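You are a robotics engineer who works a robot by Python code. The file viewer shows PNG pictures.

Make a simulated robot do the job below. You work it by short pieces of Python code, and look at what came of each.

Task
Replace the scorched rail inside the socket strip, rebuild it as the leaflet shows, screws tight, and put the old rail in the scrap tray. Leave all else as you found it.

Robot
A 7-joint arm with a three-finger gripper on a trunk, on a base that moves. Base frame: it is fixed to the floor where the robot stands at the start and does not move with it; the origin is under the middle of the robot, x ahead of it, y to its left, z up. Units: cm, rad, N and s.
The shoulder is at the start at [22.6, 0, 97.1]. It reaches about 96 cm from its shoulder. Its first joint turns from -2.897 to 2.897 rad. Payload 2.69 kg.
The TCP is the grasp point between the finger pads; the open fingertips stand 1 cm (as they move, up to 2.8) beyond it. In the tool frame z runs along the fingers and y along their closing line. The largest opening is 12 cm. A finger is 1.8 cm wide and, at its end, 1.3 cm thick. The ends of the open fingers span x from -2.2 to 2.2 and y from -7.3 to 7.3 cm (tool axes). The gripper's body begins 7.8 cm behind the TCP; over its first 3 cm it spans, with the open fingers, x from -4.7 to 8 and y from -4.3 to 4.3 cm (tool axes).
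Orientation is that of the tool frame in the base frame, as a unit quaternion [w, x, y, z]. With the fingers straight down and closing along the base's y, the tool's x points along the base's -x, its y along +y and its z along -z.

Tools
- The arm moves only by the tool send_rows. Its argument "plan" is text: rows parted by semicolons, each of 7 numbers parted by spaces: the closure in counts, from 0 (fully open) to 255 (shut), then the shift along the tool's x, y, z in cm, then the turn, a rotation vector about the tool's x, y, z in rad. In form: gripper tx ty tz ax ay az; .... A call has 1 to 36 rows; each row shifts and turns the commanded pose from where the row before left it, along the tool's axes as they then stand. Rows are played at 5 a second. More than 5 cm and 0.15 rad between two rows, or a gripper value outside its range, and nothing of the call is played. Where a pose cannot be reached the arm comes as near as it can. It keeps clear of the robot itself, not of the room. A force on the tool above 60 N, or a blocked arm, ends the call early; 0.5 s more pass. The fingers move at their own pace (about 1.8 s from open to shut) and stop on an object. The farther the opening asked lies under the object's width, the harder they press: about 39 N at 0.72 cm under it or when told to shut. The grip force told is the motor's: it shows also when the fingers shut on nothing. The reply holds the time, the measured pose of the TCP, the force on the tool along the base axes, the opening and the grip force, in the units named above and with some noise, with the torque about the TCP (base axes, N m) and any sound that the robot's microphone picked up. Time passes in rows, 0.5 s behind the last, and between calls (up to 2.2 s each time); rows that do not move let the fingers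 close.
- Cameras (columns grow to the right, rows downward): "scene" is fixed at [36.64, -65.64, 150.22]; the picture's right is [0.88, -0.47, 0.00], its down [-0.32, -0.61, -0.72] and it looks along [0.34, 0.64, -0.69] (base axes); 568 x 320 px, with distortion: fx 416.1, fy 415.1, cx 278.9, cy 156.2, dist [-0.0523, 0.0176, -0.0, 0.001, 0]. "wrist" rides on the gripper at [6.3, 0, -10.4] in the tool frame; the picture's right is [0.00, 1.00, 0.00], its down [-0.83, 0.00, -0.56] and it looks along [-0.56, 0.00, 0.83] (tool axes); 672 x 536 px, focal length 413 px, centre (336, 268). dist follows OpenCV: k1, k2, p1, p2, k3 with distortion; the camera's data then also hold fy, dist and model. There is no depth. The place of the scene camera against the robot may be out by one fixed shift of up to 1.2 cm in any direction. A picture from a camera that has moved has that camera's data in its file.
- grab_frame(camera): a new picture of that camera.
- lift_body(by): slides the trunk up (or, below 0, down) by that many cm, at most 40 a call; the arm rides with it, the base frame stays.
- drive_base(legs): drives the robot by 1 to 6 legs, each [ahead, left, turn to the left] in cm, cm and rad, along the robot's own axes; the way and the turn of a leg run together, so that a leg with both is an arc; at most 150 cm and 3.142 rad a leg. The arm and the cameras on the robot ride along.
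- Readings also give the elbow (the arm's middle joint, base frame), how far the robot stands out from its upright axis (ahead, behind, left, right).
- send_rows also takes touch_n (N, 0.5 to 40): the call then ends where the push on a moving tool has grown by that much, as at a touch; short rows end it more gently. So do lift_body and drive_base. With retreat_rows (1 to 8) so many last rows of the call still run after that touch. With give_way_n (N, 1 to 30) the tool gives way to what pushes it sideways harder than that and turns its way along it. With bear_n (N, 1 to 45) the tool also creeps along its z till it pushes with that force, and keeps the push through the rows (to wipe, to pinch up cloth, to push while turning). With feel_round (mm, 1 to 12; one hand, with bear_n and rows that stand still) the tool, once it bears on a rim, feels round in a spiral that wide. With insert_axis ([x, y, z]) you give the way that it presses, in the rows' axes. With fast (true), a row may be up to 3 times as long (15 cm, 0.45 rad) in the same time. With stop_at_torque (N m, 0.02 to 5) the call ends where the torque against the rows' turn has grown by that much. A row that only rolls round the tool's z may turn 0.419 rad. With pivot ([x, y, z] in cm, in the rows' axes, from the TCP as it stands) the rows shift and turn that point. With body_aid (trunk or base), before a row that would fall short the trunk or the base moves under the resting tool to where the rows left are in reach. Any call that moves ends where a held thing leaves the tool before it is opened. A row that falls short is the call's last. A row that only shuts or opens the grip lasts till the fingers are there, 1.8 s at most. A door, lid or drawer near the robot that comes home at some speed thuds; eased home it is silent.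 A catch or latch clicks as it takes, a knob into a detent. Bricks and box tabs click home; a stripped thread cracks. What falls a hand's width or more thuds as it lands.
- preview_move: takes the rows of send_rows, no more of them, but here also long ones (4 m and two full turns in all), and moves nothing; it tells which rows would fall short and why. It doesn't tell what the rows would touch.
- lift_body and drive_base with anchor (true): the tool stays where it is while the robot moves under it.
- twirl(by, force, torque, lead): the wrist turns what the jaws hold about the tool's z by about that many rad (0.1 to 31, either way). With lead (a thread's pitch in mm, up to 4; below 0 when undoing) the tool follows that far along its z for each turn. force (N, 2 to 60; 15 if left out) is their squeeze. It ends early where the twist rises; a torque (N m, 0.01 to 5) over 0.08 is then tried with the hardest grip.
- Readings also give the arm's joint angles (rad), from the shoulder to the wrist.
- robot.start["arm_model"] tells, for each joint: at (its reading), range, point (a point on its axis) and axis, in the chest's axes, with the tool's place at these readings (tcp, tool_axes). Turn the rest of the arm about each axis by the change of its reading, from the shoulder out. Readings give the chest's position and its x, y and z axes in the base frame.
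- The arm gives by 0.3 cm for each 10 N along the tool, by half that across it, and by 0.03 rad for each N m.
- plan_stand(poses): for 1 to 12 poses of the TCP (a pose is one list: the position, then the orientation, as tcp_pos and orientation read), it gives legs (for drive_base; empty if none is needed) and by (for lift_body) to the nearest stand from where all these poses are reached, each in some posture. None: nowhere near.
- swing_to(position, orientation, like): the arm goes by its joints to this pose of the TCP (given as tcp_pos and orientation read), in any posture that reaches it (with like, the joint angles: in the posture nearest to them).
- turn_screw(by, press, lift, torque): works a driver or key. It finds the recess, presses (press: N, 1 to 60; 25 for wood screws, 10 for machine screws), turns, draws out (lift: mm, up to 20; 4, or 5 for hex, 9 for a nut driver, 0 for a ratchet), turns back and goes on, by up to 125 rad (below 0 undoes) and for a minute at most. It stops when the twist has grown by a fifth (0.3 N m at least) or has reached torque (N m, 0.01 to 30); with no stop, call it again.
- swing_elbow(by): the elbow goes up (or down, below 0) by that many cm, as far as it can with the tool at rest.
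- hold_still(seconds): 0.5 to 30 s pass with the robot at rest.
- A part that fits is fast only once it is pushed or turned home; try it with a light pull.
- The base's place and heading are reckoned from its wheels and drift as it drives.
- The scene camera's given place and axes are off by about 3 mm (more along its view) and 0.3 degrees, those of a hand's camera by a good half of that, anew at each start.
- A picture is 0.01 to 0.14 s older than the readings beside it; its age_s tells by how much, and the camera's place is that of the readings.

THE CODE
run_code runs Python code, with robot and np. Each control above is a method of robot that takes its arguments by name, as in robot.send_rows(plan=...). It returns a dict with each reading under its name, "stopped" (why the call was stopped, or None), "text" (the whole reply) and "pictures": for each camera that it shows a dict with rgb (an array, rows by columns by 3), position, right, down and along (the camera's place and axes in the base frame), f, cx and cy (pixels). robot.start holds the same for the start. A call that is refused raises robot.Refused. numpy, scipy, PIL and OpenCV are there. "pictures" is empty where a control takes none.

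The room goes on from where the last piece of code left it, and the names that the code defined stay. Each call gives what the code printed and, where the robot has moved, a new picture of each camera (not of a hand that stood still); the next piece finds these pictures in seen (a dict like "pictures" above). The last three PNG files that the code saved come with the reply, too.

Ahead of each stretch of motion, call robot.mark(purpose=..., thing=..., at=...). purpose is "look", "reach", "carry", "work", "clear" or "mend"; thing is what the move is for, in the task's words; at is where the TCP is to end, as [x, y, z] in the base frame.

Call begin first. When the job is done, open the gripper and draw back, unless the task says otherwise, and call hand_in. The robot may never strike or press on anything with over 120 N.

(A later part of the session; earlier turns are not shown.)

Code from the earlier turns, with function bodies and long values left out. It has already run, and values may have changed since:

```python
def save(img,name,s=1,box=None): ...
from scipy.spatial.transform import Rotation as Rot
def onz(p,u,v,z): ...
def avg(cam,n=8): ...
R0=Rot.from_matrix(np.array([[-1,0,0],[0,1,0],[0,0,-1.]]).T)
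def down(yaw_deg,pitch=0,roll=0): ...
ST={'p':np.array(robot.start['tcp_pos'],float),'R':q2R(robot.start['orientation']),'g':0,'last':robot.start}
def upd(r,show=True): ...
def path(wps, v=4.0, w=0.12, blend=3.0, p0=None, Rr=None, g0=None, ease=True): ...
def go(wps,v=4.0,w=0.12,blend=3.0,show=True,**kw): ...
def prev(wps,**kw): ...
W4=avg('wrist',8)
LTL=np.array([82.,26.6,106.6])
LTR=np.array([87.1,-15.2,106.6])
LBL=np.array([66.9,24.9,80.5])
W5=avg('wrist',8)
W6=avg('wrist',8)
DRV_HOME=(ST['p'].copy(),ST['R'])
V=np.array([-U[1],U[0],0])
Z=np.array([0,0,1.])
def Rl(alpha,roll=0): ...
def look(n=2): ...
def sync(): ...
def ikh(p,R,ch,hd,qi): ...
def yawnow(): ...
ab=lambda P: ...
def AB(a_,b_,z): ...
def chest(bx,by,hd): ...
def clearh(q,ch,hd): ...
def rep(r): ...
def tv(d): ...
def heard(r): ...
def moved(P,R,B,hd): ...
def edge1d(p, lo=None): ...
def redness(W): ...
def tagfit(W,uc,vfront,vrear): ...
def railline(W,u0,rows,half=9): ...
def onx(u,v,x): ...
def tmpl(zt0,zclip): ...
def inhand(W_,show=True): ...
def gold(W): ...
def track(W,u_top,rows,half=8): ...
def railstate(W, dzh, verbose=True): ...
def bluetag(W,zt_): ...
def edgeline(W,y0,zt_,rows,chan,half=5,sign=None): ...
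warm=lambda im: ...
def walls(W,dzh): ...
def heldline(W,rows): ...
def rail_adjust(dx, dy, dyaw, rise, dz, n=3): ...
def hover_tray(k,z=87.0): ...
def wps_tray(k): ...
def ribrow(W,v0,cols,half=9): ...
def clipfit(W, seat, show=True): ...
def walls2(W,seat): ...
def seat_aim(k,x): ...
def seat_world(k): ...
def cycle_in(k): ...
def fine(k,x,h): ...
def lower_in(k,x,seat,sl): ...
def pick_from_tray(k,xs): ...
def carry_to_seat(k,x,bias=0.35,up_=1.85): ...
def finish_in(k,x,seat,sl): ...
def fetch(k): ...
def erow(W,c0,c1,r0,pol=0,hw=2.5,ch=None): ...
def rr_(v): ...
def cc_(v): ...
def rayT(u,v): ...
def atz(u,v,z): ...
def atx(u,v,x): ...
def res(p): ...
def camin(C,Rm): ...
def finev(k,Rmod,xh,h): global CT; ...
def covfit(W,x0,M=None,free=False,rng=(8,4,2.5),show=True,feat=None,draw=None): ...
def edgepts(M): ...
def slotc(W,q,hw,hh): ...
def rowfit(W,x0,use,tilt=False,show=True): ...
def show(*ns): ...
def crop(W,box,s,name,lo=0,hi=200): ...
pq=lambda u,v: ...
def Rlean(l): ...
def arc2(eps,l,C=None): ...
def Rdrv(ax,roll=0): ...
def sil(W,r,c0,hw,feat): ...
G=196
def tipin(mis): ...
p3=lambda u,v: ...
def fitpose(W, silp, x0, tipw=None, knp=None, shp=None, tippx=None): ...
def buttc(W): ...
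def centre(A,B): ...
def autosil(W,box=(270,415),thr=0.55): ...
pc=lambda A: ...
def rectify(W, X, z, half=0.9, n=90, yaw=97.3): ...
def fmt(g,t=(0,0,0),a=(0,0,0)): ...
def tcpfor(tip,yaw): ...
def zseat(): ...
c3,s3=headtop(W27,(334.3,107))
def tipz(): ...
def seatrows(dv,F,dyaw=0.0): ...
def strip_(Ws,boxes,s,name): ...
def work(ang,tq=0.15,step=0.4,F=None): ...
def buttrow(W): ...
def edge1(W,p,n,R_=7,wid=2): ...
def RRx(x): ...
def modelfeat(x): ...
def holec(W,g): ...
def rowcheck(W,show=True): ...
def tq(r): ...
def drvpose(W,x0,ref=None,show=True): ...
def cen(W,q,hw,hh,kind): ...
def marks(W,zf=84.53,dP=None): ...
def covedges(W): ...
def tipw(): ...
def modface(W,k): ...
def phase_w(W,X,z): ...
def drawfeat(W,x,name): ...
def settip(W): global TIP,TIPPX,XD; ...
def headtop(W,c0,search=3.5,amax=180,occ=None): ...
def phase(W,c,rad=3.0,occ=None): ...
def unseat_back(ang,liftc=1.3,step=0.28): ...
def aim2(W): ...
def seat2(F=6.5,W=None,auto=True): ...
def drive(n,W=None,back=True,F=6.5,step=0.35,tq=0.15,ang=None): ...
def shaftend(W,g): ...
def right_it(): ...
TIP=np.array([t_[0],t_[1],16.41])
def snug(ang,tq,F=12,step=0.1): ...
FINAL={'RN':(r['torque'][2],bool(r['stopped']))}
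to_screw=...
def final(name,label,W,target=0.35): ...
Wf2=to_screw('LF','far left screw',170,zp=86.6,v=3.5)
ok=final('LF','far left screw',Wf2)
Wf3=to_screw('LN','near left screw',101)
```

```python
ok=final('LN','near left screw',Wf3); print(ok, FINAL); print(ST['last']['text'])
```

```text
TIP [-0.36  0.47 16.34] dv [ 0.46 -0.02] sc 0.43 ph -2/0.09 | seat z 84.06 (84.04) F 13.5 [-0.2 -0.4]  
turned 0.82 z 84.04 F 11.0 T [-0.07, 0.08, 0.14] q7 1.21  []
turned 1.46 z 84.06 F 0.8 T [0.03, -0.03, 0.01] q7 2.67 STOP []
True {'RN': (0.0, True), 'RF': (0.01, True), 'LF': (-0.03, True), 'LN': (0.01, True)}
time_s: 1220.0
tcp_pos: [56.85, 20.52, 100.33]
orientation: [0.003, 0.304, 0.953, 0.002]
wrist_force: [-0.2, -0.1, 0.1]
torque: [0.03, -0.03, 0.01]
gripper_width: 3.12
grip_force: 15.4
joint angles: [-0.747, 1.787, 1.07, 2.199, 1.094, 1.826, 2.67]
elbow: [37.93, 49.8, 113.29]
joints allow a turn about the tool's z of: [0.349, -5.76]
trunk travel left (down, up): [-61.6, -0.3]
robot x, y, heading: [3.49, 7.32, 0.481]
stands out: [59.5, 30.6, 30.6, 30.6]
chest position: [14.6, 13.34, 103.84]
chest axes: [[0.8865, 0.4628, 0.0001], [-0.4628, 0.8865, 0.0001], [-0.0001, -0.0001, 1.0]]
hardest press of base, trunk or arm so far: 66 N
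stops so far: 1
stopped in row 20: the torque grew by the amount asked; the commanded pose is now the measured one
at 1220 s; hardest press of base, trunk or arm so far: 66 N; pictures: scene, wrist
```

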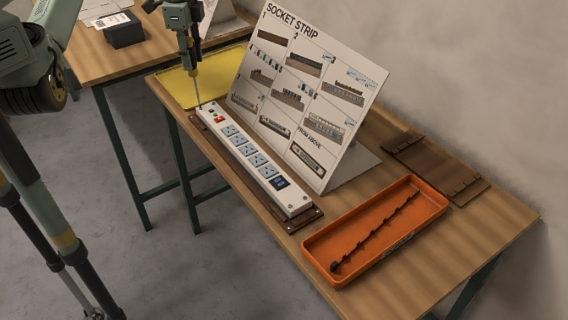

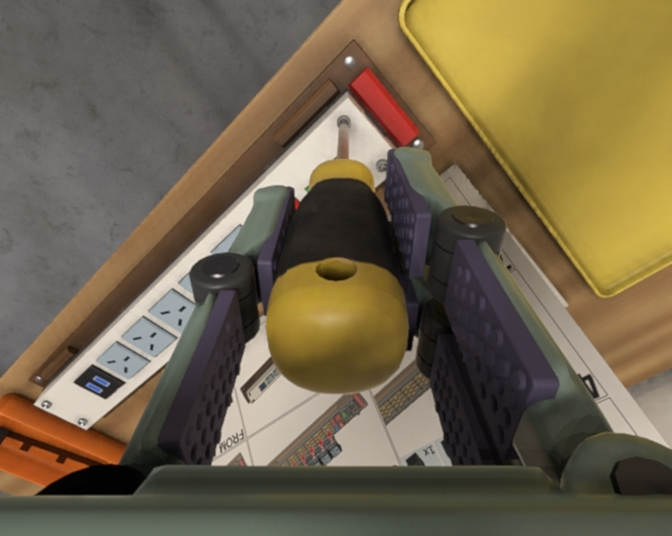

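```python
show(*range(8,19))
save(W5['rgb'],'a.png',1.6); save(W6['rgb'],'b.png',1.6); save(W4['rgb'],'c.png',1.6)
print(DRV_HOME[0], (DRV_HOME[1]*R0.inv()).as_euler('ZYX',degrees=True))
```

```text
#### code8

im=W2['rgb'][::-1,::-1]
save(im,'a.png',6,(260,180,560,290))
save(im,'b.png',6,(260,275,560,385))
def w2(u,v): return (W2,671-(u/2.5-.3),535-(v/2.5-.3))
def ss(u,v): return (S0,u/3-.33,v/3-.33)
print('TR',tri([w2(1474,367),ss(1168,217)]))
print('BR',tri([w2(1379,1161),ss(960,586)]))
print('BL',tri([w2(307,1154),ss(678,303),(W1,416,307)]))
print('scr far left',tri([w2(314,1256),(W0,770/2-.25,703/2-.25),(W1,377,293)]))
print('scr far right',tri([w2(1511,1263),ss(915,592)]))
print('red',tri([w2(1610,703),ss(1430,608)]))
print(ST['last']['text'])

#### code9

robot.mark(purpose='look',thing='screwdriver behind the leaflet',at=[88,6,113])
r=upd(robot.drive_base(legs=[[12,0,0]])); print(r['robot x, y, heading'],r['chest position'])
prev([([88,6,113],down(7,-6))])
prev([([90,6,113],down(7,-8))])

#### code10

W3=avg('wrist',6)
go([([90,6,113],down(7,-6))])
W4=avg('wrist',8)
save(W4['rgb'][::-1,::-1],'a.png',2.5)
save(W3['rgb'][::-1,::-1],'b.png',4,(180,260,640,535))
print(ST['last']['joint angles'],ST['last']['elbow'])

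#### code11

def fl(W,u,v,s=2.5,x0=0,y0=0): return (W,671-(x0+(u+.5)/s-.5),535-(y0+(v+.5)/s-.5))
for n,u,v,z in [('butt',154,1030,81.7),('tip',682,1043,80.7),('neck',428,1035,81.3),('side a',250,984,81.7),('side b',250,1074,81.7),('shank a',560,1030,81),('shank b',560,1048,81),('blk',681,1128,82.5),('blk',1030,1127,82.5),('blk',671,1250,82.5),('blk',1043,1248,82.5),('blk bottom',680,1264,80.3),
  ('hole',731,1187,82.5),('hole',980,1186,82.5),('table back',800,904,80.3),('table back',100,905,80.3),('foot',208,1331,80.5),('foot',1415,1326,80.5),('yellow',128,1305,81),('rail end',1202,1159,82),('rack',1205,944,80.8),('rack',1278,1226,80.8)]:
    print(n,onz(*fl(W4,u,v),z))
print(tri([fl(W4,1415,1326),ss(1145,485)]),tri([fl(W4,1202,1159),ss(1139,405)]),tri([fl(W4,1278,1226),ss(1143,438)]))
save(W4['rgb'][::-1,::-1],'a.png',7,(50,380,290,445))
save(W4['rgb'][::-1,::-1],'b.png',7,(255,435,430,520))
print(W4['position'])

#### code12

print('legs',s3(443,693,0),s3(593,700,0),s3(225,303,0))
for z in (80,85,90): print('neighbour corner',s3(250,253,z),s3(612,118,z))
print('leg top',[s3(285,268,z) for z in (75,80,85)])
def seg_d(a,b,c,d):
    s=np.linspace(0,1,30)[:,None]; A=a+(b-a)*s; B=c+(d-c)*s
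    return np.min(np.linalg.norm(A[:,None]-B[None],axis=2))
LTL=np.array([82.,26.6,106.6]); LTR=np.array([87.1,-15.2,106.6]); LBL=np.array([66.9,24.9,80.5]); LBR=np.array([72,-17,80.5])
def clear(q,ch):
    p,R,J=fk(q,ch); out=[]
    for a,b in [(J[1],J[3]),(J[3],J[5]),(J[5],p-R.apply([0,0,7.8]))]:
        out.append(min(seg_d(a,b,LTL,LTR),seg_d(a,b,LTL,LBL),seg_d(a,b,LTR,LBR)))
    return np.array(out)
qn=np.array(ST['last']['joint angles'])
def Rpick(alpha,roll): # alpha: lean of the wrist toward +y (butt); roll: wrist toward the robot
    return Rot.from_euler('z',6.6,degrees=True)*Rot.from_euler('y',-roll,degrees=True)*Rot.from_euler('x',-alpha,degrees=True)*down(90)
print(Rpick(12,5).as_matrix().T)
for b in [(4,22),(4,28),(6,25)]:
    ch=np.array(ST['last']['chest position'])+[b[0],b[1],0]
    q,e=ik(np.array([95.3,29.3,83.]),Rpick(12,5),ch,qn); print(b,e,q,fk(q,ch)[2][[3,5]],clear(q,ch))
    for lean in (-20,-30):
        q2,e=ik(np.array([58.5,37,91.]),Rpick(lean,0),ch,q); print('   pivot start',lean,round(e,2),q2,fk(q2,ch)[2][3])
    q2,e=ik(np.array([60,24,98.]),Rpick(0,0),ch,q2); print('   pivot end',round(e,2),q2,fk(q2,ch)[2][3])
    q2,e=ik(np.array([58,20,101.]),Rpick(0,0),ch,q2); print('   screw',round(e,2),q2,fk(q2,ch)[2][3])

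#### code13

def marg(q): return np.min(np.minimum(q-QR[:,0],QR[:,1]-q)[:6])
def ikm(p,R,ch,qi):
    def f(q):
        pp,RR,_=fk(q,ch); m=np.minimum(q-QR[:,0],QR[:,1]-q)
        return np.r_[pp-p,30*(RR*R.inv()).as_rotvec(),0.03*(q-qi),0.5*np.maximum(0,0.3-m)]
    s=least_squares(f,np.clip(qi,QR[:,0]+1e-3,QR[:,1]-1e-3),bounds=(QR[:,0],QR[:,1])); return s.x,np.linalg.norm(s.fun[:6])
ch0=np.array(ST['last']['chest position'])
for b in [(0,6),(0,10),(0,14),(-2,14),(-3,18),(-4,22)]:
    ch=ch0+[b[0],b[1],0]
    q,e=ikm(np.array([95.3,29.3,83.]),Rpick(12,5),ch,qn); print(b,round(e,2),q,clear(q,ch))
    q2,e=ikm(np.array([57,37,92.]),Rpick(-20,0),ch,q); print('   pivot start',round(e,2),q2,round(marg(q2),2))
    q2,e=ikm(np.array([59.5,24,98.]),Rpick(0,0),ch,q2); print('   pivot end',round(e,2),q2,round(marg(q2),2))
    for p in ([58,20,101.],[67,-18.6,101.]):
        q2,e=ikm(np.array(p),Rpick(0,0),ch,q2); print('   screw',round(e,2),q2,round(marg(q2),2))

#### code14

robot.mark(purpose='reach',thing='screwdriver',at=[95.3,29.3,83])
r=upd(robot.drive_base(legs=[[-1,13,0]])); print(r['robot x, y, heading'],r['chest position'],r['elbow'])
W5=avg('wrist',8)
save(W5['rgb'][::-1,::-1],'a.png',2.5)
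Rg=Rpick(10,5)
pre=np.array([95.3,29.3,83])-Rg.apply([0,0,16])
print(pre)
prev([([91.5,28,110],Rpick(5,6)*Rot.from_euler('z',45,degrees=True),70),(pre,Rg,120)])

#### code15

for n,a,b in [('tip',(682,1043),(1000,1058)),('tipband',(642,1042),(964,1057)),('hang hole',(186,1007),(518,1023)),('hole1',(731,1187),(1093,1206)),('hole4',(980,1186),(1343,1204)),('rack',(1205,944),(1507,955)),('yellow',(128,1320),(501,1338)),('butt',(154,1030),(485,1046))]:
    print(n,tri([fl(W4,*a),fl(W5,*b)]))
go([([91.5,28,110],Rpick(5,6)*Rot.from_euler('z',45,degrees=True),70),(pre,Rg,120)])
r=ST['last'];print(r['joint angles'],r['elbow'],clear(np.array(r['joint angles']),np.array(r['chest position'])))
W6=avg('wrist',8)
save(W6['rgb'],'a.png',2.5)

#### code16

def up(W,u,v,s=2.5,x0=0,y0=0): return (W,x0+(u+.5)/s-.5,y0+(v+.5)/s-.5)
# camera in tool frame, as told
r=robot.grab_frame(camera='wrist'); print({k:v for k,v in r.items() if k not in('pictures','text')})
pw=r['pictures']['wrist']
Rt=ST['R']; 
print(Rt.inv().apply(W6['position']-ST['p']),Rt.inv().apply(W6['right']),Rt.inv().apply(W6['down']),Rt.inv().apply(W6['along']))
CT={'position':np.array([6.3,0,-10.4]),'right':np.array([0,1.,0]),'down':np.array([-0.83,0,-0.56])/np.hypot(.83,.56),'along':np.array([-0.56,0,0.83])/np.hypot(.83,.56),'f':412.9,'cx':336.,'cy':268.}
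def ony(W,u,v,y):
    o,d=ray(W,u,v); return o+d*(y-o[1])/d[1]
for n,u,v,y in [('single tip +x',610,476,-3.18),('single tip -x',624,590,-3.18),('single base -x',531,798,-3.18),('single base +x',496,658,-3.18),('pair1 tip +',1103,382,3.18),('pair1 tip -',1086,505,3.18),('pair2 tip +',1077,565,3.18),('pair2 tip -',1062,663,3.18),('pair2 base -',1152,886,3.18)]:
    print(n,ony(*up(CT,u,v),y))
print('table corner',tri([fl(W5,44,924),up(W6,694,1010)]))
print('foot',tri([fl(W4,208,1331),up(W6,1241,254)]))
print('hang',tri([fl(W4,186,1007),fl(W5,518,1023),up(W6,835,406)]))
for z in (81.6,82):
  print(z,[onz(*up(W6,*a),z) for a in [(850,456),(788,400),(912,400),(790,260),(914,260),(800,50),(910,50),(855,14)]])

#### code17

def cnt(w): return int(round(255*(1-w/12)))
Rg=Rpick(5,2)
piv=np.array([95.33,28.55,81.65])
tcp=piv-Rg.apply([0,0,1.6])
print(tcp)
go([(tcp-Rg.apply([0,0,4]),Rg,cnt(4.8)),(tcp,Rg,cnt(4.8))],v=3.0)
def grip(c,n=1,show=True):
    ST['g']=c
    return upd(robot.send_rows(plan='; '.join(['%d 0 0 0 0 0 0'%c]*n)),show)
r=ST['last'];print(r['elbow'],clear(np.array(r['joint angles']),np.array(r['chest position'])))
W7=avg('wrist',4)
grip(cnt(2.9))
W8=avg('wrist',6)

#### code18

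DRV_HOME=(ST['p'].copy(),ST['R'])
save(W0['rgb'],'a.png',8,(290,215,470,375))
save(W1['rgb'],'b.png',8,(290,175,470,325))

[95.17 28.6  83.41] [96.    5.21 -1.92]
at 1220 s; hardest press of base, trunk or arm so far: 66 N; pictures: a.png, b.png, c.png
```

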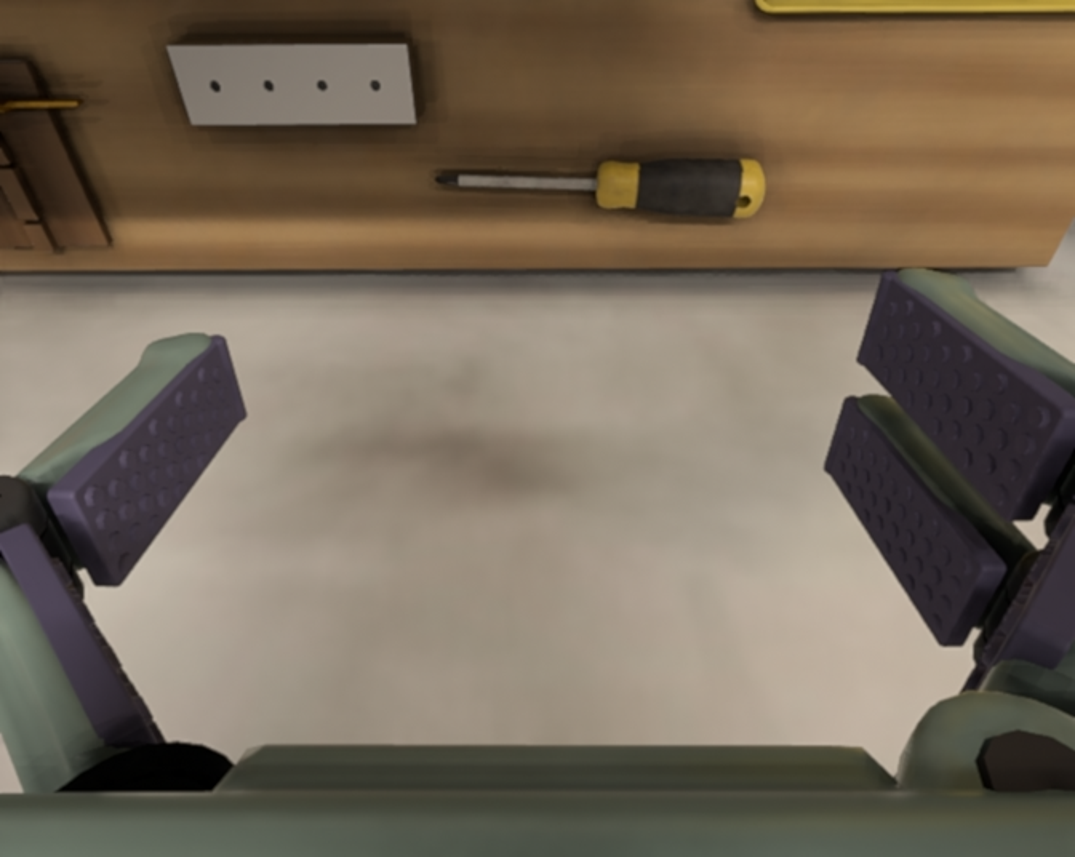

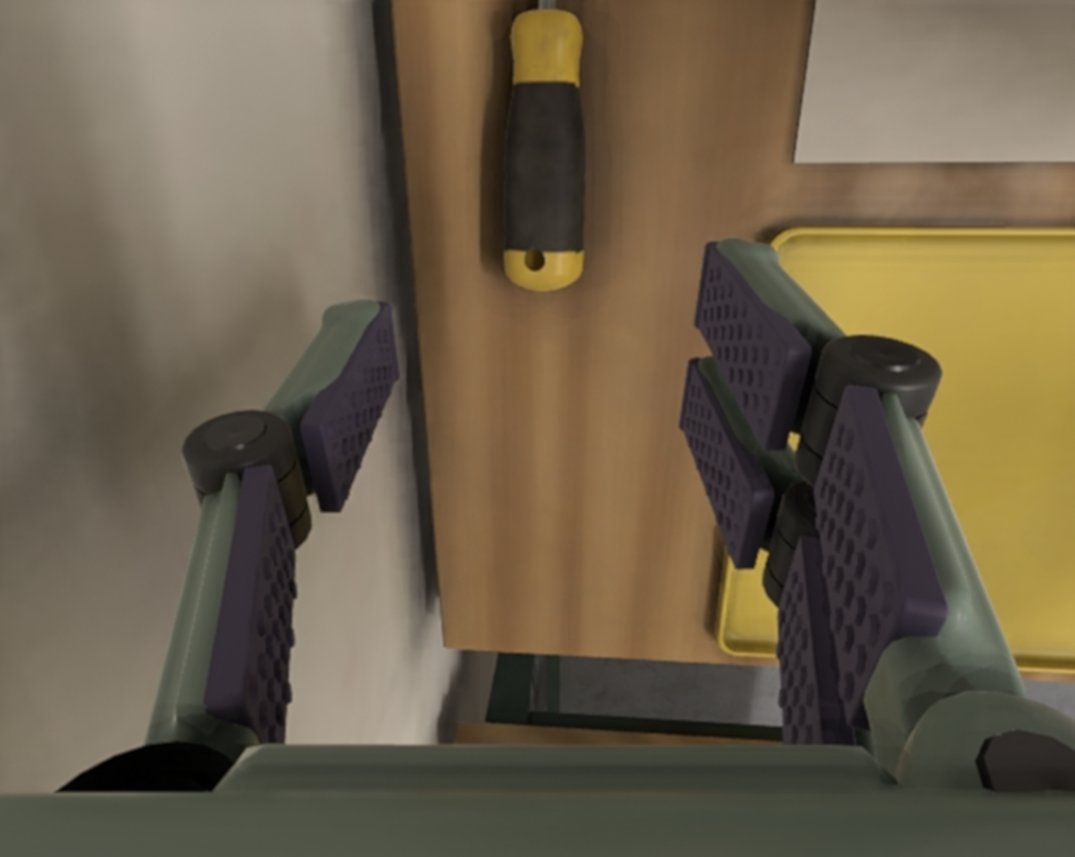

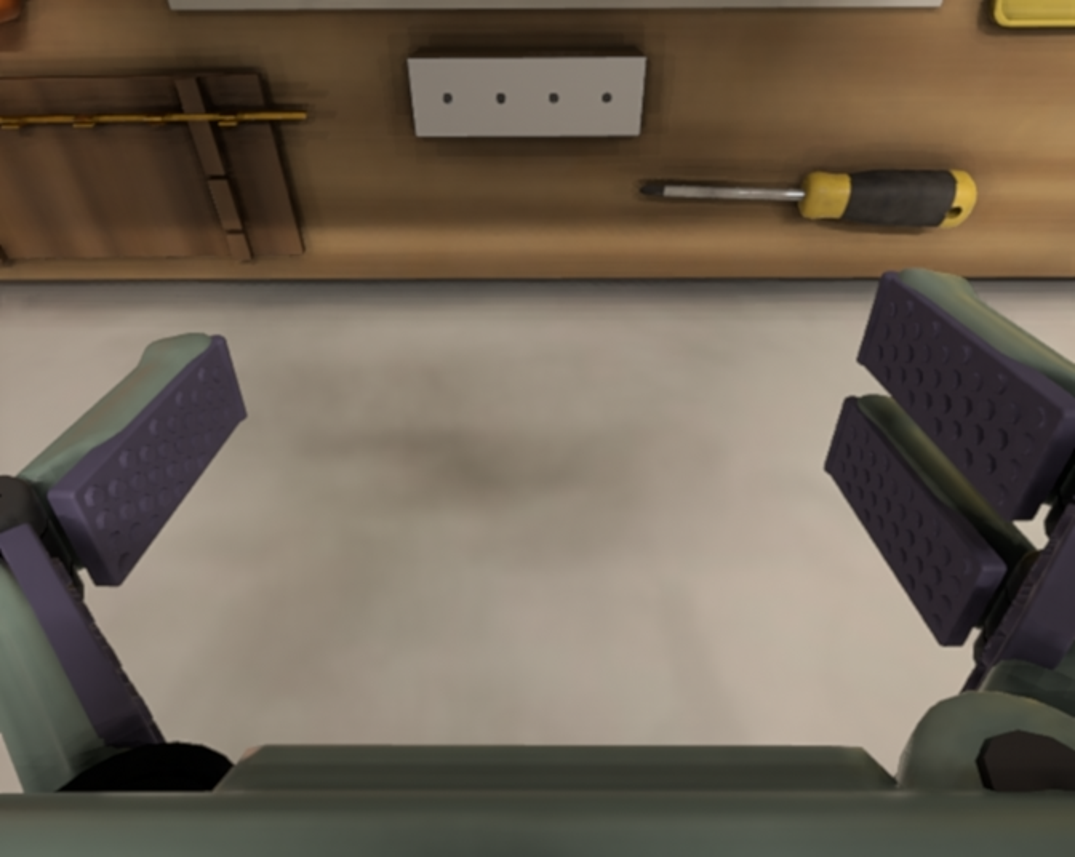

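```python
try:
    print('neighbour',[ (z,s3(250,253,z),s3(612,118,z)) for z in (80,)])
    print('legs',s3(443,693,0),s3(593,700,0),s3(225,303,0))
except Exception as e: print(e)
print('home ab',ab(np.array([94.7,33.5,81.7])),ab(np.array([97.1,13.0,80.5])),'wall',ab(onz(W5,300,169,80)),ab(onz(W5,600,168,80)))
print('block',[ab(onz(W5,u/1.6,v/1.6,82.5)) for u,v in [(167,45),(408,44),(416,124),(190,125)]])
print('leaflet top',ab(LTL),ab(LTR),ab(LBL))
qn=np.array(ST['last']['joint angles'])
def Rh_(alpha,roll=2): return Rl(alpha,roll)
tipH=AB(97.3,0.6,80.1); Pc=np.array([-0.1,0.2,0.0]); Ld=np.linalg.norm(TIP-Pc)
def homepose(eps,alpha,roll=2):
    R=Rl(alpha,roll); e=np.radians(eps); return (tipH+Ld*(np.cos(e)*V+np.sin(e)*Z)-R.apply(Pc),R,G)
def seq(st,wps,q):
    ch=chest(*st); out=[]
    for p,R,*_ in wps:
        q,e=ikh(p,R,ch,st[2],q); out.append((e,q.copy(),clearh(q,ch,st[2])))
    return out
hd=0.481
for st in [(3.5,7.3,hd)]+[(3.5+d*np.cos(hd)-l*np.sin(hd),7.3+d*np.sin(hd)+l*np.cos(hd),hd) for d,l in [(8,0),(12,0),(15,0),(12,4),(12,-4)]]+[(10.9,13.1,0)]:
    wps=[(AB(66,30,103),Rl(5,0)*Rot.from_euler('z',1.2)),(AB(80,33,101),Rl(15,0)*Rot.from_euler('z',.4)),(AB(93,26,99),Rl(28,2)),homepose(55,35),homepose(32,17),homepose(11,0),homepose(12,10)]
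    o=seq(st,wps,qn); print(np.round(st,2))
    for e,q,c in o: print('   ',e,q,c)
```

```text
'numpy.float64' object is not callable
home ab [98.19 21.2  81.7 ] [97.96  0.56 80.5 ] wall [104.45   3.05  80.  ] [104.48  36.5   80.  ]
block [array([ 90.12, -12.58,  82.5 ]), array([90.14,  0.28, 82.5 ]), array([94.14,  0.21, 82.5 ]), array([ 94.13, -12.73,  82.5 ])]
leaflet top [ 84.72  15.97 106.6 ] [ 84.46 -26.14 106.6 ] [69.52 16.2  80.5 ]
[3.5  7.3  0.48]
    0.0 [-1.05  1.91  1.22  1.83  1.06  1.76  2.22] [49.45 31.67 23.43]
    0.0 [-0.71  1.88  1.44  1.22  1.05  1.73  1.72] [45.58 29.17 19.71]
    0.01 [-0.12  1.87  2.    0.32  0.58  1.76  1.67] [28.59 21.09 15.9 ]
    0.03 [0.12 1.75 1.96 0.24 0.54 1.61 1.55] [21.73  7.74 12.59]
    0.0 [0.07 1.79 2.11 0.43 0.7  1.5  1.5 ] [23.05  6.78 12.73]
    0.0 [0.11 1.8  2.26 0.56 0.87 1.4  1.39] [22.5   2.19 11.97]
    0.0 [0.06 1.77 2.17 0.52 0.78 1.41 1.47] [22.66  5.23 12.82]
[10.59 11.    0.48]
    0.0 [-1.2   1.9   1.09  2.07  0.97  1.74  2.1 ] [43.06 31.67 23.43]
    0.0 [-0.92  1.86  1.33  1.59  1.02  1.69  1.54] [42.55 29.17 19.71]
    0.0 [-0.55  1.78  1.43  1.14  0.97  1.61  1.26] [36.52 25.07 15.9 ]
    0.0 [-0.31  1.68  1.47  1.12  0.99  1.4   1.12] [27.86 12.4  12.62]
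    0.0 [-0.29  1.75  1.62  1.15  1.15  1.43  1.08] [27.93 10.57 12.73]
    0.0 [-0.21  1.77  1.78  1.19  1.32  1.43  0.98] [25.67  6.22 11.97]
    0.0 [-0.28  1.72  1.7   1.18  1.25  1.39  1.06] [27.29  9.22 12.82]
[14.14 12.85  0.48]
    0.0 [-1.28  1.89  1.02  2.19  0.92  1.74  2.05] [39.89 31.67 23.43]
    0.0 [-1.01  1.87  1.29  1.74  0.99  1.67  1.48] [39.87 29.17 19.71]
    0.0 [-0.66  1.8   1.41  1.35  0.94  1.55  1.17] [36.68 25.63 15.9 ]
    0.0 [-0.4   1.69  1.48  1.34  0.98  1.32  1.02] [29.82 13.4  12.62]
    0.0 [-0.37  1.78  1.62  1.36  1.13  1.37  0.97] [29.87 11.58 12.73]
    0.0 [-0.28  1.82  1.79  1.38  1.31  1.38  0.87] [27.34  7.41 11.97]
    0.0 [-0.36  1.76  1.71  1.38  1.24  1.34  0.95] [29.19 10.21 12.81]
[16.8  14.24  0.48]
    0.0 [-1.33  1.89  0.97  2.26  0.87  1.73  2.01] [37.55 31.67 23.43]
    0.0 [-1.08  1.87  1.25  1.85  0.96  1.65  1.43] [37.55 29.17 19.71]
    0.0 [-0.73  1.81  1.4   1.49  0.92  1.51  1.11] [35.92 25.85 15.9 ]
    0.0 [-0.46  1.71  1.48  1.48  0.98  1.27  0.95] [30.39 13.99 12.62]
    0.0 [-0.43  1.8   1.62  1.5   1.13  1.32  0.9 ] [30.5  12.18 12.73]
    0.0 [-0.33  1.85  1.79  1.51  1.3   1.35  0.79] [28.2   8.13 11.97]
    0.0 [-0.41  1.78  1.72  1.52  1.24  1.3   0.87] [29.83 10.8  12.81]
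[12.29 16.4   0.48]
    0.0 [-1.15  1.89  1.02  2.19  0.92  1.73  1.92] [41.49 31.67 23.43]
    0.0 [-0.93  1.86  1.29  1.75  1.    1.65  1.39] [41.48 29.17 19.71]
    0.0 [-0.59  1.79  1.41  1.34  0.97  1.53  1.11] [38.3  25.81 15.9 ]
    0.0 [-0.3   1.69  1.47  1.27  1.01  1.31  0.98] [30.52 13.6  12.62]
    0.0 [-0.28  1.77  1.62  1.29  1.15  1.37  0.94] [30.34 11.75 12.73]
    0.0 [-0.18  1.8   1.78  1.3   1.32  1.4   0.85] [27.45  7.58 11.97]
    0.0 [-0.27  1.74  1.71  1.31  1.25  1.35  0.92] [29.66 10.42 12.81]
[15.99  9.31  0.48]
    0.0 [-1.39  1.9   1.04  2.17  0.92  1.74  2.18] [38.62 31.67 23.43]
    0.0 [-1.08  1.87  1.29  1.72  0.98  1.69  1.57] [38.54 29.17 19.71]
    0.0 [-0.73  1.8   1.42  1.35  0.92  1.57  1.23] [35.13 25.33 15.9 ]
    0.0 [-0.49  1.7   1.48  1.39  0.95  1.33  1.06] [28.93 13.12 12.62]
    0.0 [-0.47  1.79  1.62  1.41  1.12  1.37  1.01] [29.17 11.33 12.73]
    0.0 [-0.38  1.83  1.79  1.45  1.31  1.37  0.9 ] [27.05  7.12 11.97]
    0.0 [-0.45  1.77  1.71  1.44  1.23  1.33  0.99] [28.5   9.92 12.81]
[10.9 13.1  0. ]
    0.0 [-1.86  1.91  1.14  1.99  0.99  1.76  2.37] [42.16 31.67 23.43]
    0.0 [-1.5   1.88  1.38  1.48  1.01  1.73  1.76] [40.74 29.17 19.71]
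    0.0 [-1.12  1.8   1.47  1.04  0.93  1.68  1.43] [33.06 23.66 15.9 ]
    0.0 [-0.94  1.7   1.5   1.15  0.92  1.45  1.24] [26.03 11.31 12.62]
    0.0 [-0.93  1.76  1.64  1.19  1.1   1.44  1.2 ] [26.46  9.57 12.73]
    0.0 [-0.87  1.8   1.8   1.26  1.3   1.4   1.09] [24.85  5.18 11.97]
    0.0 [-0.92  1.74  1.72  1.22  1.21  1.39  1.19] [25.8   8.09 12.82]
at 1220 s; hardest press of base, trunk or arm so far: 66 N; pictures: none, as the robot has not moved
```

```python
Wc=look(10); Sc=avg('scene',12)
save(Wc['rgb'],'a.png',5,(20,200,260,440))
save(Sc['rgb'],'b.png',8,(180,90,340,240))
r=robot.grab_frame(camera='wrist'); print(r['text'])
```

```text
taken
at 1220 s; hardest press of base, trunk or arm so far: 66 N; pictures: a.png, b.png
```

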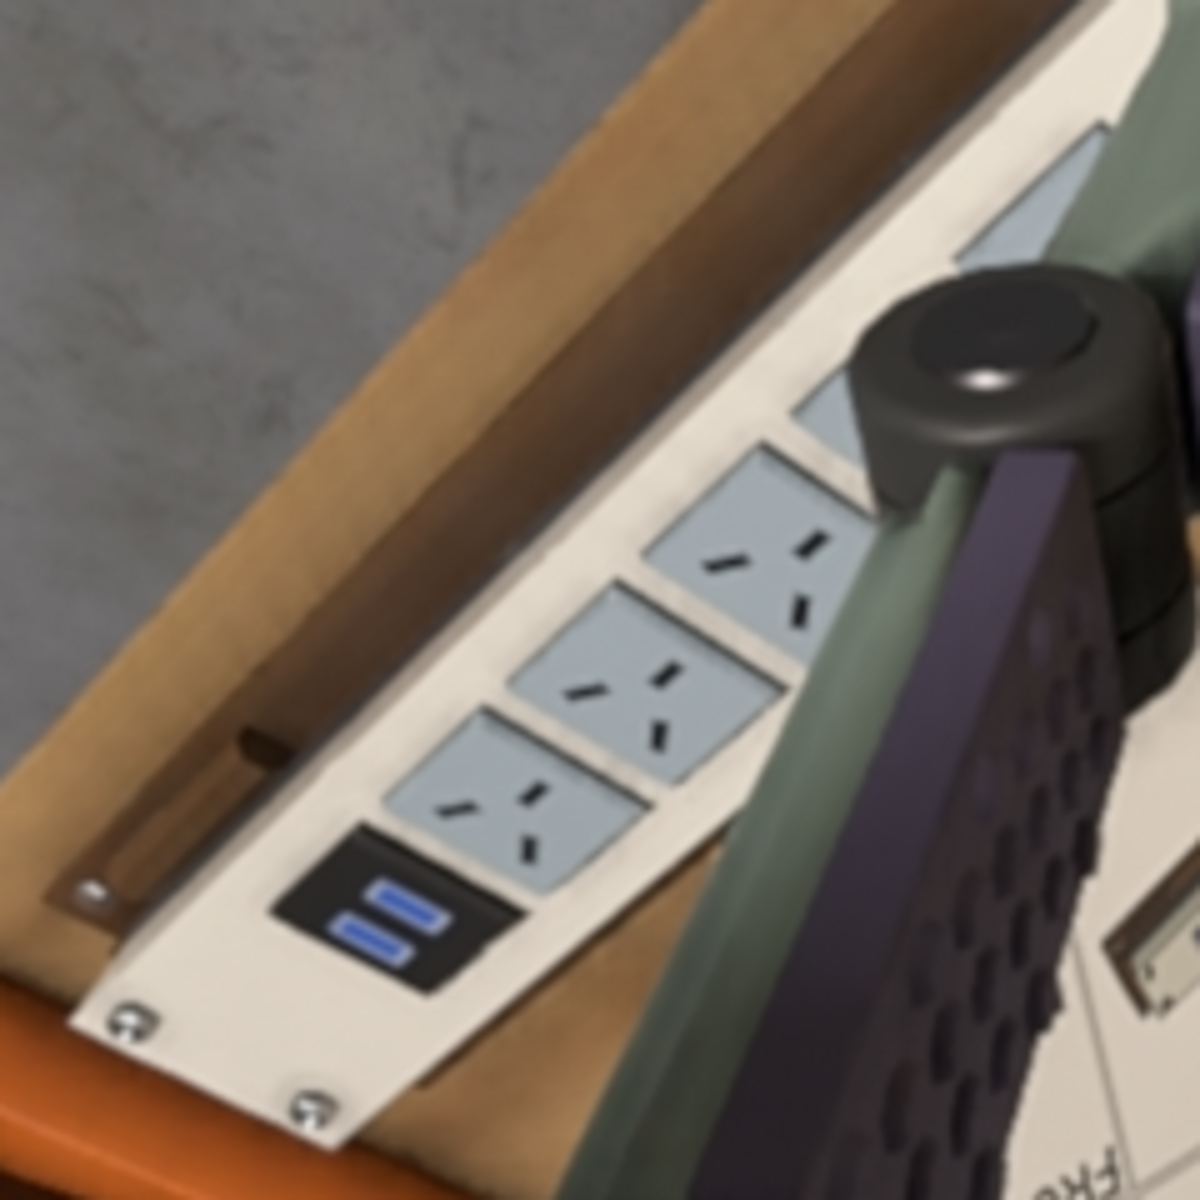

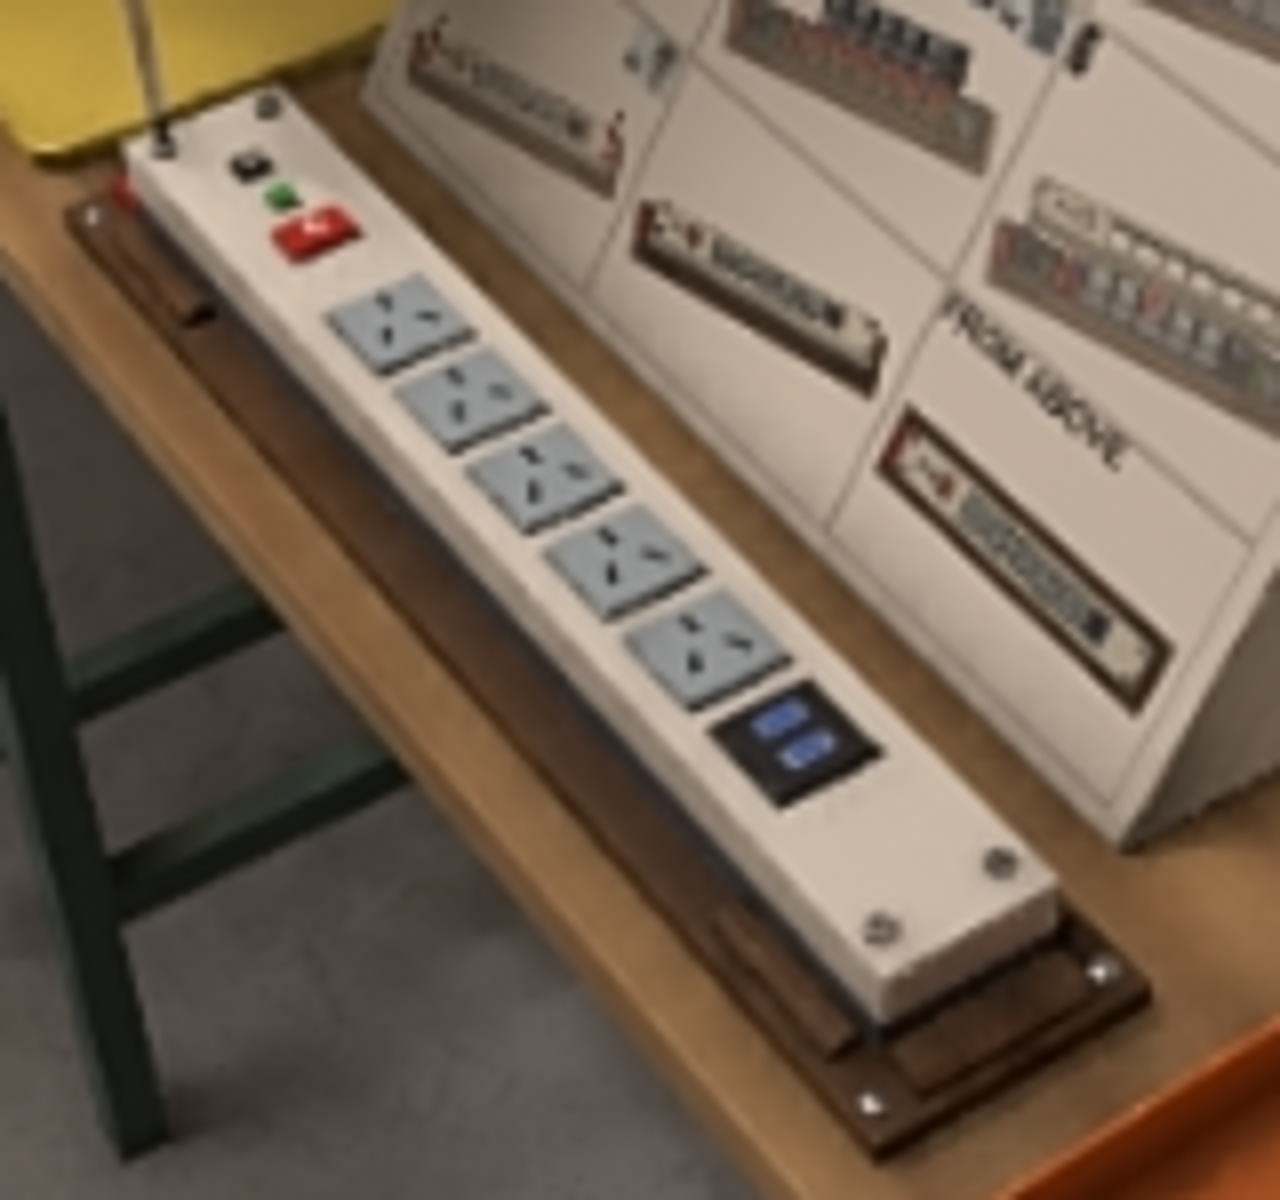

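```python
tipH=AB(97.6,0.5,80.1); Pc=np.array([-0.1,0.15,0.0]); Ld=np.linalg.norm(TIP-Pc)
def homepose(eps,alpha,roll=2):
    R=Rl(alpha,roll); th=np.radians(90-eps-alpha); d=TIP-Pc; d=np.array([np.hypot(d[0],d[2])*np.sin(th),d[1],np.hypot(d[0],d[2])*np.cos(th)])
    return (tipH-R.apply(Pc+d),R,G)
e0=90-35-np.degrees(np.arctan2((TIP-Pc)[0],(TIP-Pc)[2])); ef=np.degrees(np.arcsin((83.3-80.1)/Ld))
print(e0,ef,ab(homepose(e0,35)[0]),ab(homepose(ef,5)[0]),ab(homepose(e0,35)[0]+homepose(e0,35)[1].apply(TIP)))
robot.mark(purpose='carry',thing='screwdriver (back to its place)',at=list(map(float,homepose(ef,5)[0])))
p=ST['p'].copy(); y0=yawnow(); print(y0)
wps=[(p+[0,0,1.8],ST['R'],G),(AB(60.5,17,103.3),down(y0+20),G),(AB(66,29,103.5),down(60),G)]
r=go(wps,v=2.6,w=0.13,blend=1.0,show=False); sync(); rep(r); print(heard(r))
Wg0=look(2)
if not r['stopped']:
    r=robot.drive_base(legs=[[13,1,0]]); upd(r,False); sync(); rep(r); print(r['robot x, y, heading'],r['chest position'],r['joint angles'],r['elbow'])
Wg1=look(3)
```

```text
55.89917407922768 11.288321599938952 [97.6   9.58 93.7 ] [97.96 16.43 83.32] [97.6  0.5 80.1]
-35.2496544774006
t 1223.5 ab [ 66.17  29.1  103.7 ] ypr [59.68  0.31  0.09] F [-0.2 -0.3 -1.1] T [0.03, 0.02, 0.02] w 3.12 gf 15.3 q [-1.02  2.    1.84  1.74  1.65] 
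[]
t 1225.1 ab [ 77.93  34.71 103.6 ] ypr [60.36  0.28  0.06] F [ 0.6  0.5 -1.6] T [0.01, 0.01, 0.02] w 3.12 gf 16.1 q [-1.03  2.    1.85  1.73  1.64] 
[14.48, 14.62, 0.485] [25.46, 20.23, 103.84] [-1.026, 2.0, 1.255, 1.847, 1.061, 1.731, 1.644] [39.82, 56.77, 119.65]
at 1225 s; hardest press of base, trunk or arm so far: 66 N; pictures: scene, wrist
```

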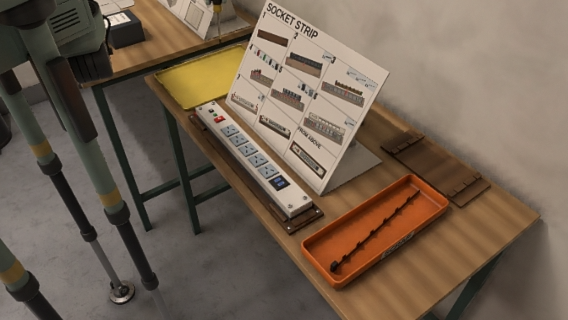

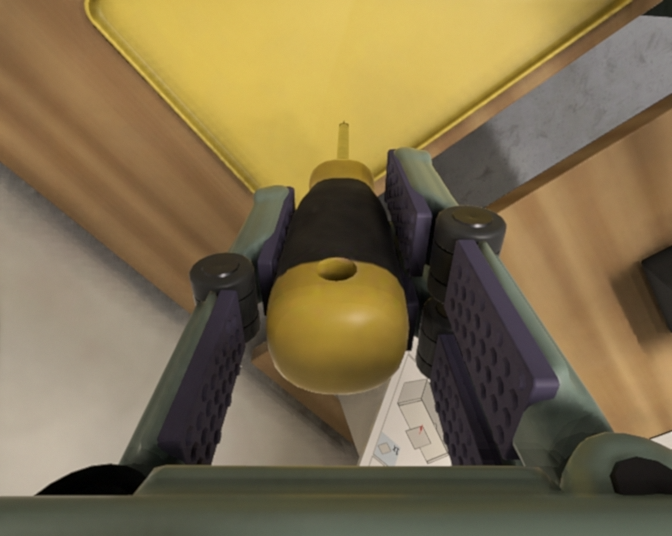

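```python
HD=0.485; CH=np.array(ST['last']['chest position'])
print('wall',[ab(onz(Wg1,*uv,80)) for uv in [(5,172),(100,249),(180,311)]])
print('tray far rim',[ab(onz(Wg1,*uv,81.3)) for uv in [(95,35),(170,112),(245,188)]], 'left rim',[ab(onz(Wg1,*uv,81.3)) for uv in [(450,132),(620,12)]])
print('old tray',[ab(onz(W6,u/1.6,v/1.6,81.3)) for u,v in [(717,630),(900,228),(900,668)]], 'old wall',[ab(onz(W6,u/1.6,v/1.6,80)) for u,v in [(392,20),(442,630)]])
hp=homepose(e0,35); hov=(hp[0]+[0,0,1.5],hp[1],G)
wpsH=[(AB(92,29,101.5),Rl(14,1)*Rot.from_euler('z',0.17),G),(AB(96.8,18,98),Rl(28,2),G),hov]
prev(wpsH+[homepose(e0,35)]+[homepose(e0+(ef-e0)*s,35-30*s) for s in (0.33,0.66,1)],v=3.5,w=0.13)
P=path(wpsH,v=3.5,w=0.13,blend=4); q=np.array(ST['last']['joint angles'])
for p,R,g in P+[homepose(e0+(ef-e0)*s,35-30*s) for s in (0,0.33,0.66,1)]:
    q,e=ikh(p,R,CH,HD,q); print(ab(p),ab(p+R.apply(TIP)),e,q,clearh(q,CH,HD))
```

```text
wall [array([104.44,  22.75,  80.  ]), array([104.48,  32.3 ,  80.  ]), array([104.22,  42.06,  80.  ])]
tray far rim [array([88.95, 21.47, 81.3 ]), array([88.77, 27.98, 81.3 ]), array([88.49, 35.86, 81.3 ])] left rim [array([72.47, 42.07, 81.3 ]), array([59.49, 41.84, 81.3 ])]
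old tray [array([89.06, 39.21, 81.3 ]), array([83.9 , 18.61, 81.3 ]), array([79.33, 41.11, 81.3 ])] old wall [array([104.31,  10.86,  80.  ]), array([104.34,  41.32,  80.  ])]
17 rows
every row is in reach
[ 79.52  34.07 103.36] [79.21 34.13 87.01] 0.0 [-0.95  1.93  1.24  1.79  1.11  1.78  1.56] [39.9  28.13 19.59]
[ 82.68  32.78 102.89] [82.28 31.92 86.56] 0.0 [-0.86  1.91  1.28  1.69  1.11  1.76  1.47] [39.74 27.34 18.05]
[ 85.85  31.5  102.42] [85.44 29.71 86.17] 0.0 [-0.78  1.89  1.31  1.59  1.11  1.74  1.39] [39.23 26.86 17.04]
[ 89.    30.19 101.94] [88.69 27.5  85.81] 0.0 [-0.7   1.87  1.34  1.49  1.11  1.72  1.31] [38.41 26.6  16.57]
[ 91.59  28.37 101.32] [91.46 24.77 85.36] 0.0 [-0.64  1.86  1.36  1.41  1.1   1.68  1.22] [37.47 25.79 15.99]
[ 93.4   25.79 100.48] [93.25 21.1  84.81] 0.0 [-0.58  1.83  1.37  1.37  1.08  1.64  1.17] [36.31 24.43 14.99]
[94.72 22.76 99.51] [94.61 17.01 84.21] 0.0 [-0.53  1.79  1.38  1.34  1.07  1.59  1.11] [35.14 22.64 13.83]
[95.97 19.71 98.54] [95.94 12.92 83.66] 0.0 [-0.48  1.76  1.39  1.33  1.05  1.54  1.05] [33.87 20.8  13.2 ]
[96.82 16.56 97.52] [96.85  8.91 83.07] 0.0 [-0.44  1.73  1.39  1.33  1.05  1.48  1.  ] [32.61 18.76 12.86]
[97.24 13.33 96.45] [97.26  5.   82.37] 0.0 [-0.41  1.7   1.39  1.34  1.05  1.43  0.98] [31.3  16.52 12.62]
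[97.49 10.72 95.58] [97.5   1.87 81.83] 0.0 [-0.38  1.67  1.4   1.34  1.05  1.38  0.96] [30.2  14.73 12.55]
[97.6   9.58 95.2 ] [97.6  0.5 81.6] 0.0 [-0.36  1.66  1.4   1.34  1.05  1.36  0.95] [29.69 13.95 12.57]
[97.6   9.58 93.7 ] [97.6  0.5 80.1] 0.0 [-0.37  1.64  1.41  1.36  1.06  1.34  0.96] [29.61 13.41 12.66]
[97.69 12.71 90.91] [97.74  6.1  75.96] 0.0 [-0.37  1.69  1.49  1.36  1.14  1.38  0.95] [30.03 13.03 13.01]
[97.82 15.04 87.42] [97.9  11.1  71.55] 0.0 [-0.35  1.72  1.58  1.37  1.24  1.4   0.92] [29.66 11.53 13.12]
[97.96 16.43 83.32] [98.06 15.36 67.  ] 0.0 [-0.3   1.73  1.69  1.38  1.35  1.4   0.87] [28.15  9.21 12.67]
at 1225 s; hardest press of base, trunk or arm so far: 66 N; pictures: scene, wrist
```

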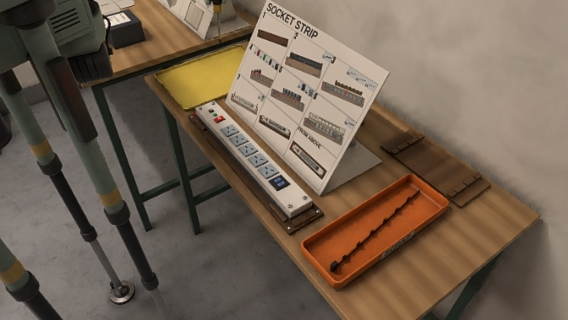

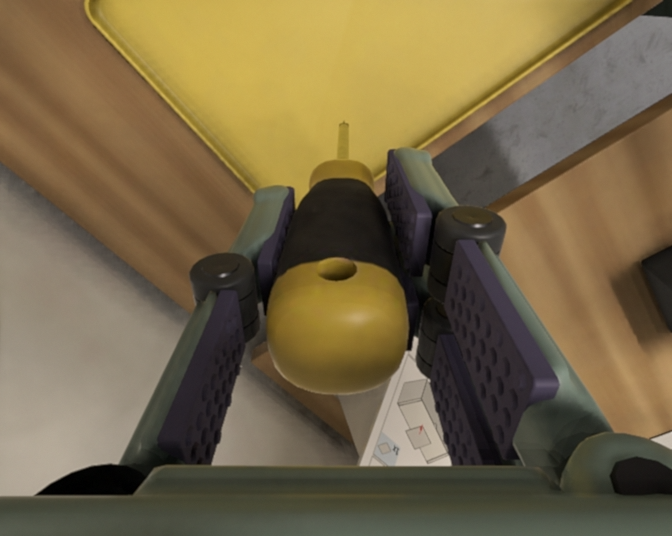

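```python
r=go(wpsH,v=3.5,w=0.13,blend=4,show=False); sync(); rep(r); print(r['joint angles'],r['elbow'],clearh(np.array(r['joint angles']),np.array(r['chest position']),HD)); print(ab(tipw()))
Wg2=look(4); save(Wg2['rgb'],'a.png',1.8)
```

```text
t 1228.0 ab [97.57  9.61 95.45] ypr [95.96 35.1  -2.39] F [ 0.3  0.2 -1. ] T [0.01, 0.01, 0.03] w 3.12 gf 15.7 q [-0.38  1.74  1.36  1.3   0.99] 
[-0.382, 1.737, 1.491, 1.358, 0.944, 1.297, 0.99] [60.19, 49.82, 110.0] [30.8  14.34 12.49]
[97.57  0.5  81.87]
at 1228 s; hardest press of base, trunk or arm so far: 66 N; pictures: scene, wrist, a.png
```

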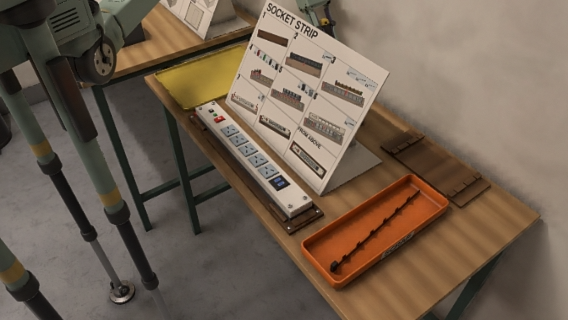

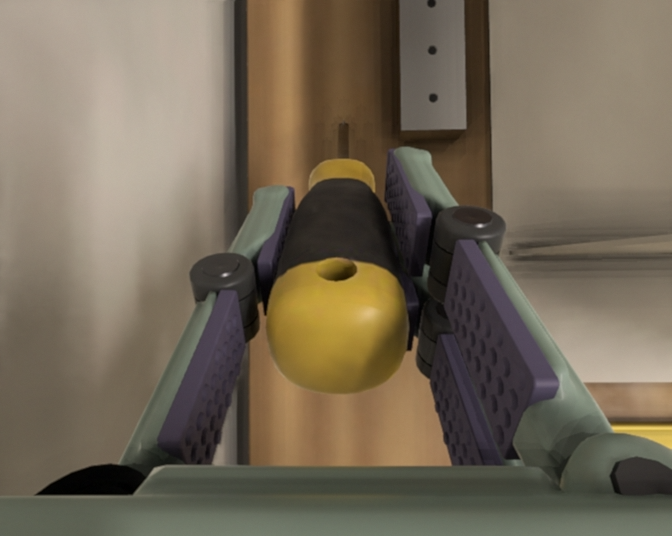

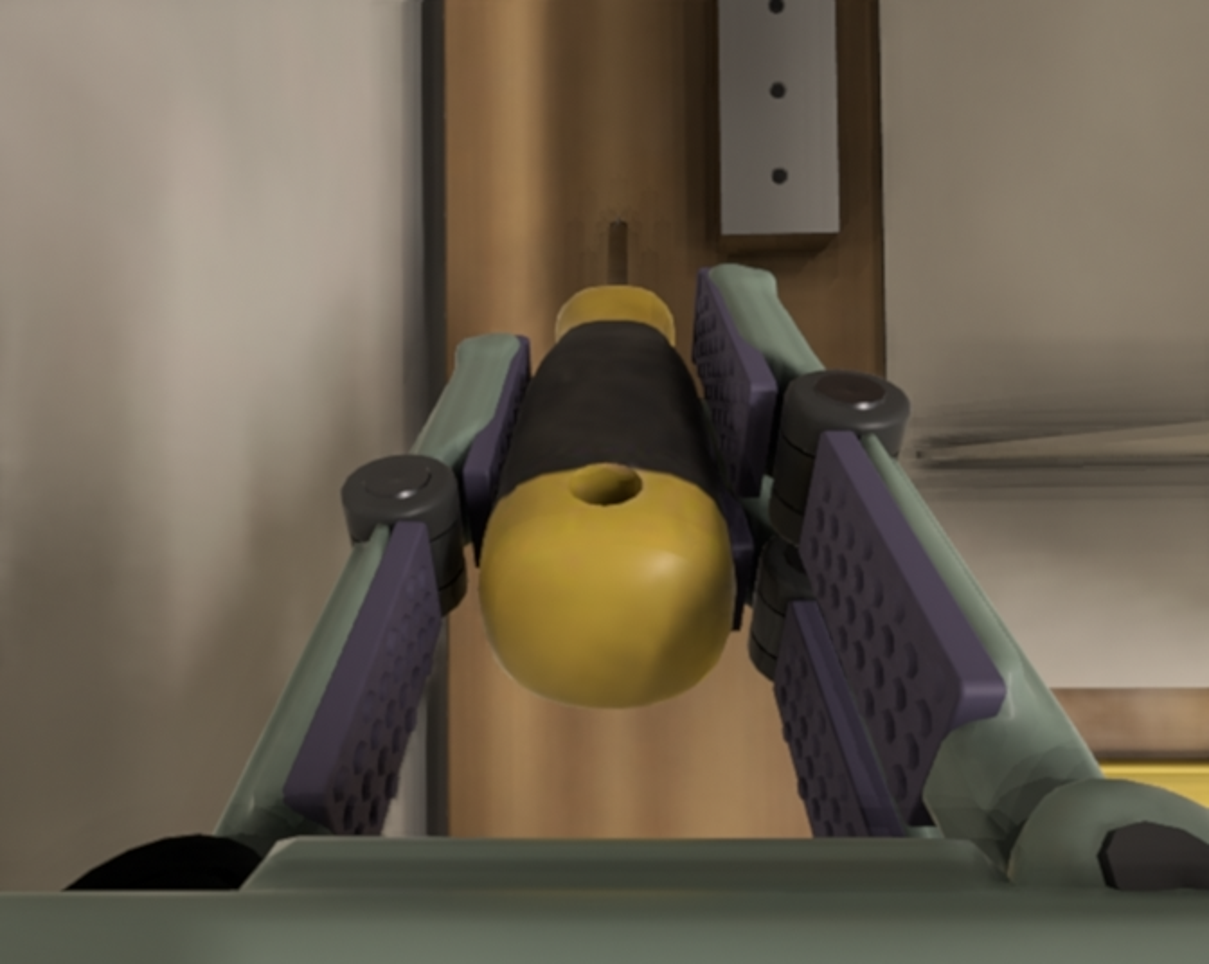

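```python
print('block corner',ab(onz(Wg2,401,130,82.5)),'wall',ab(onz(Wg2,247,100,80)))
S_=np.linspace(0,1,9)
wps=[homepose(e0,35)]+[homepose(e0+(ef-e0)*s,35-30*s) for s in S_[1:6]]
r=go(wps,v=1.6,w=0.07,blend=0.5,show=False); sync(); rep(r); print(r['elbow'],clearh(np.array(r['joint angles']),np.array(r['chest position']),HD))
Wg3=look(3)
```

```text
block corner [94.13  1.31 82.5 ] wall [104.26  -1.75  80.  ]
t 1230.0 ab [97.72 14.79 87.7 ] ypr [96.68 16.56 -2.17] F [ 0.  -0.6 -0.4] T [-0.1, -0.03, -0.03] w 3.08 gf 15.5 q [-0.36  1.79  1.38  1.32  0.96] 
[60.25, 48.81, 111.31] [30.54 12.   13.19]
at 1230 s; hardest press of base, trunk or arm so far: 66 N; pictures: scene, wrist
```

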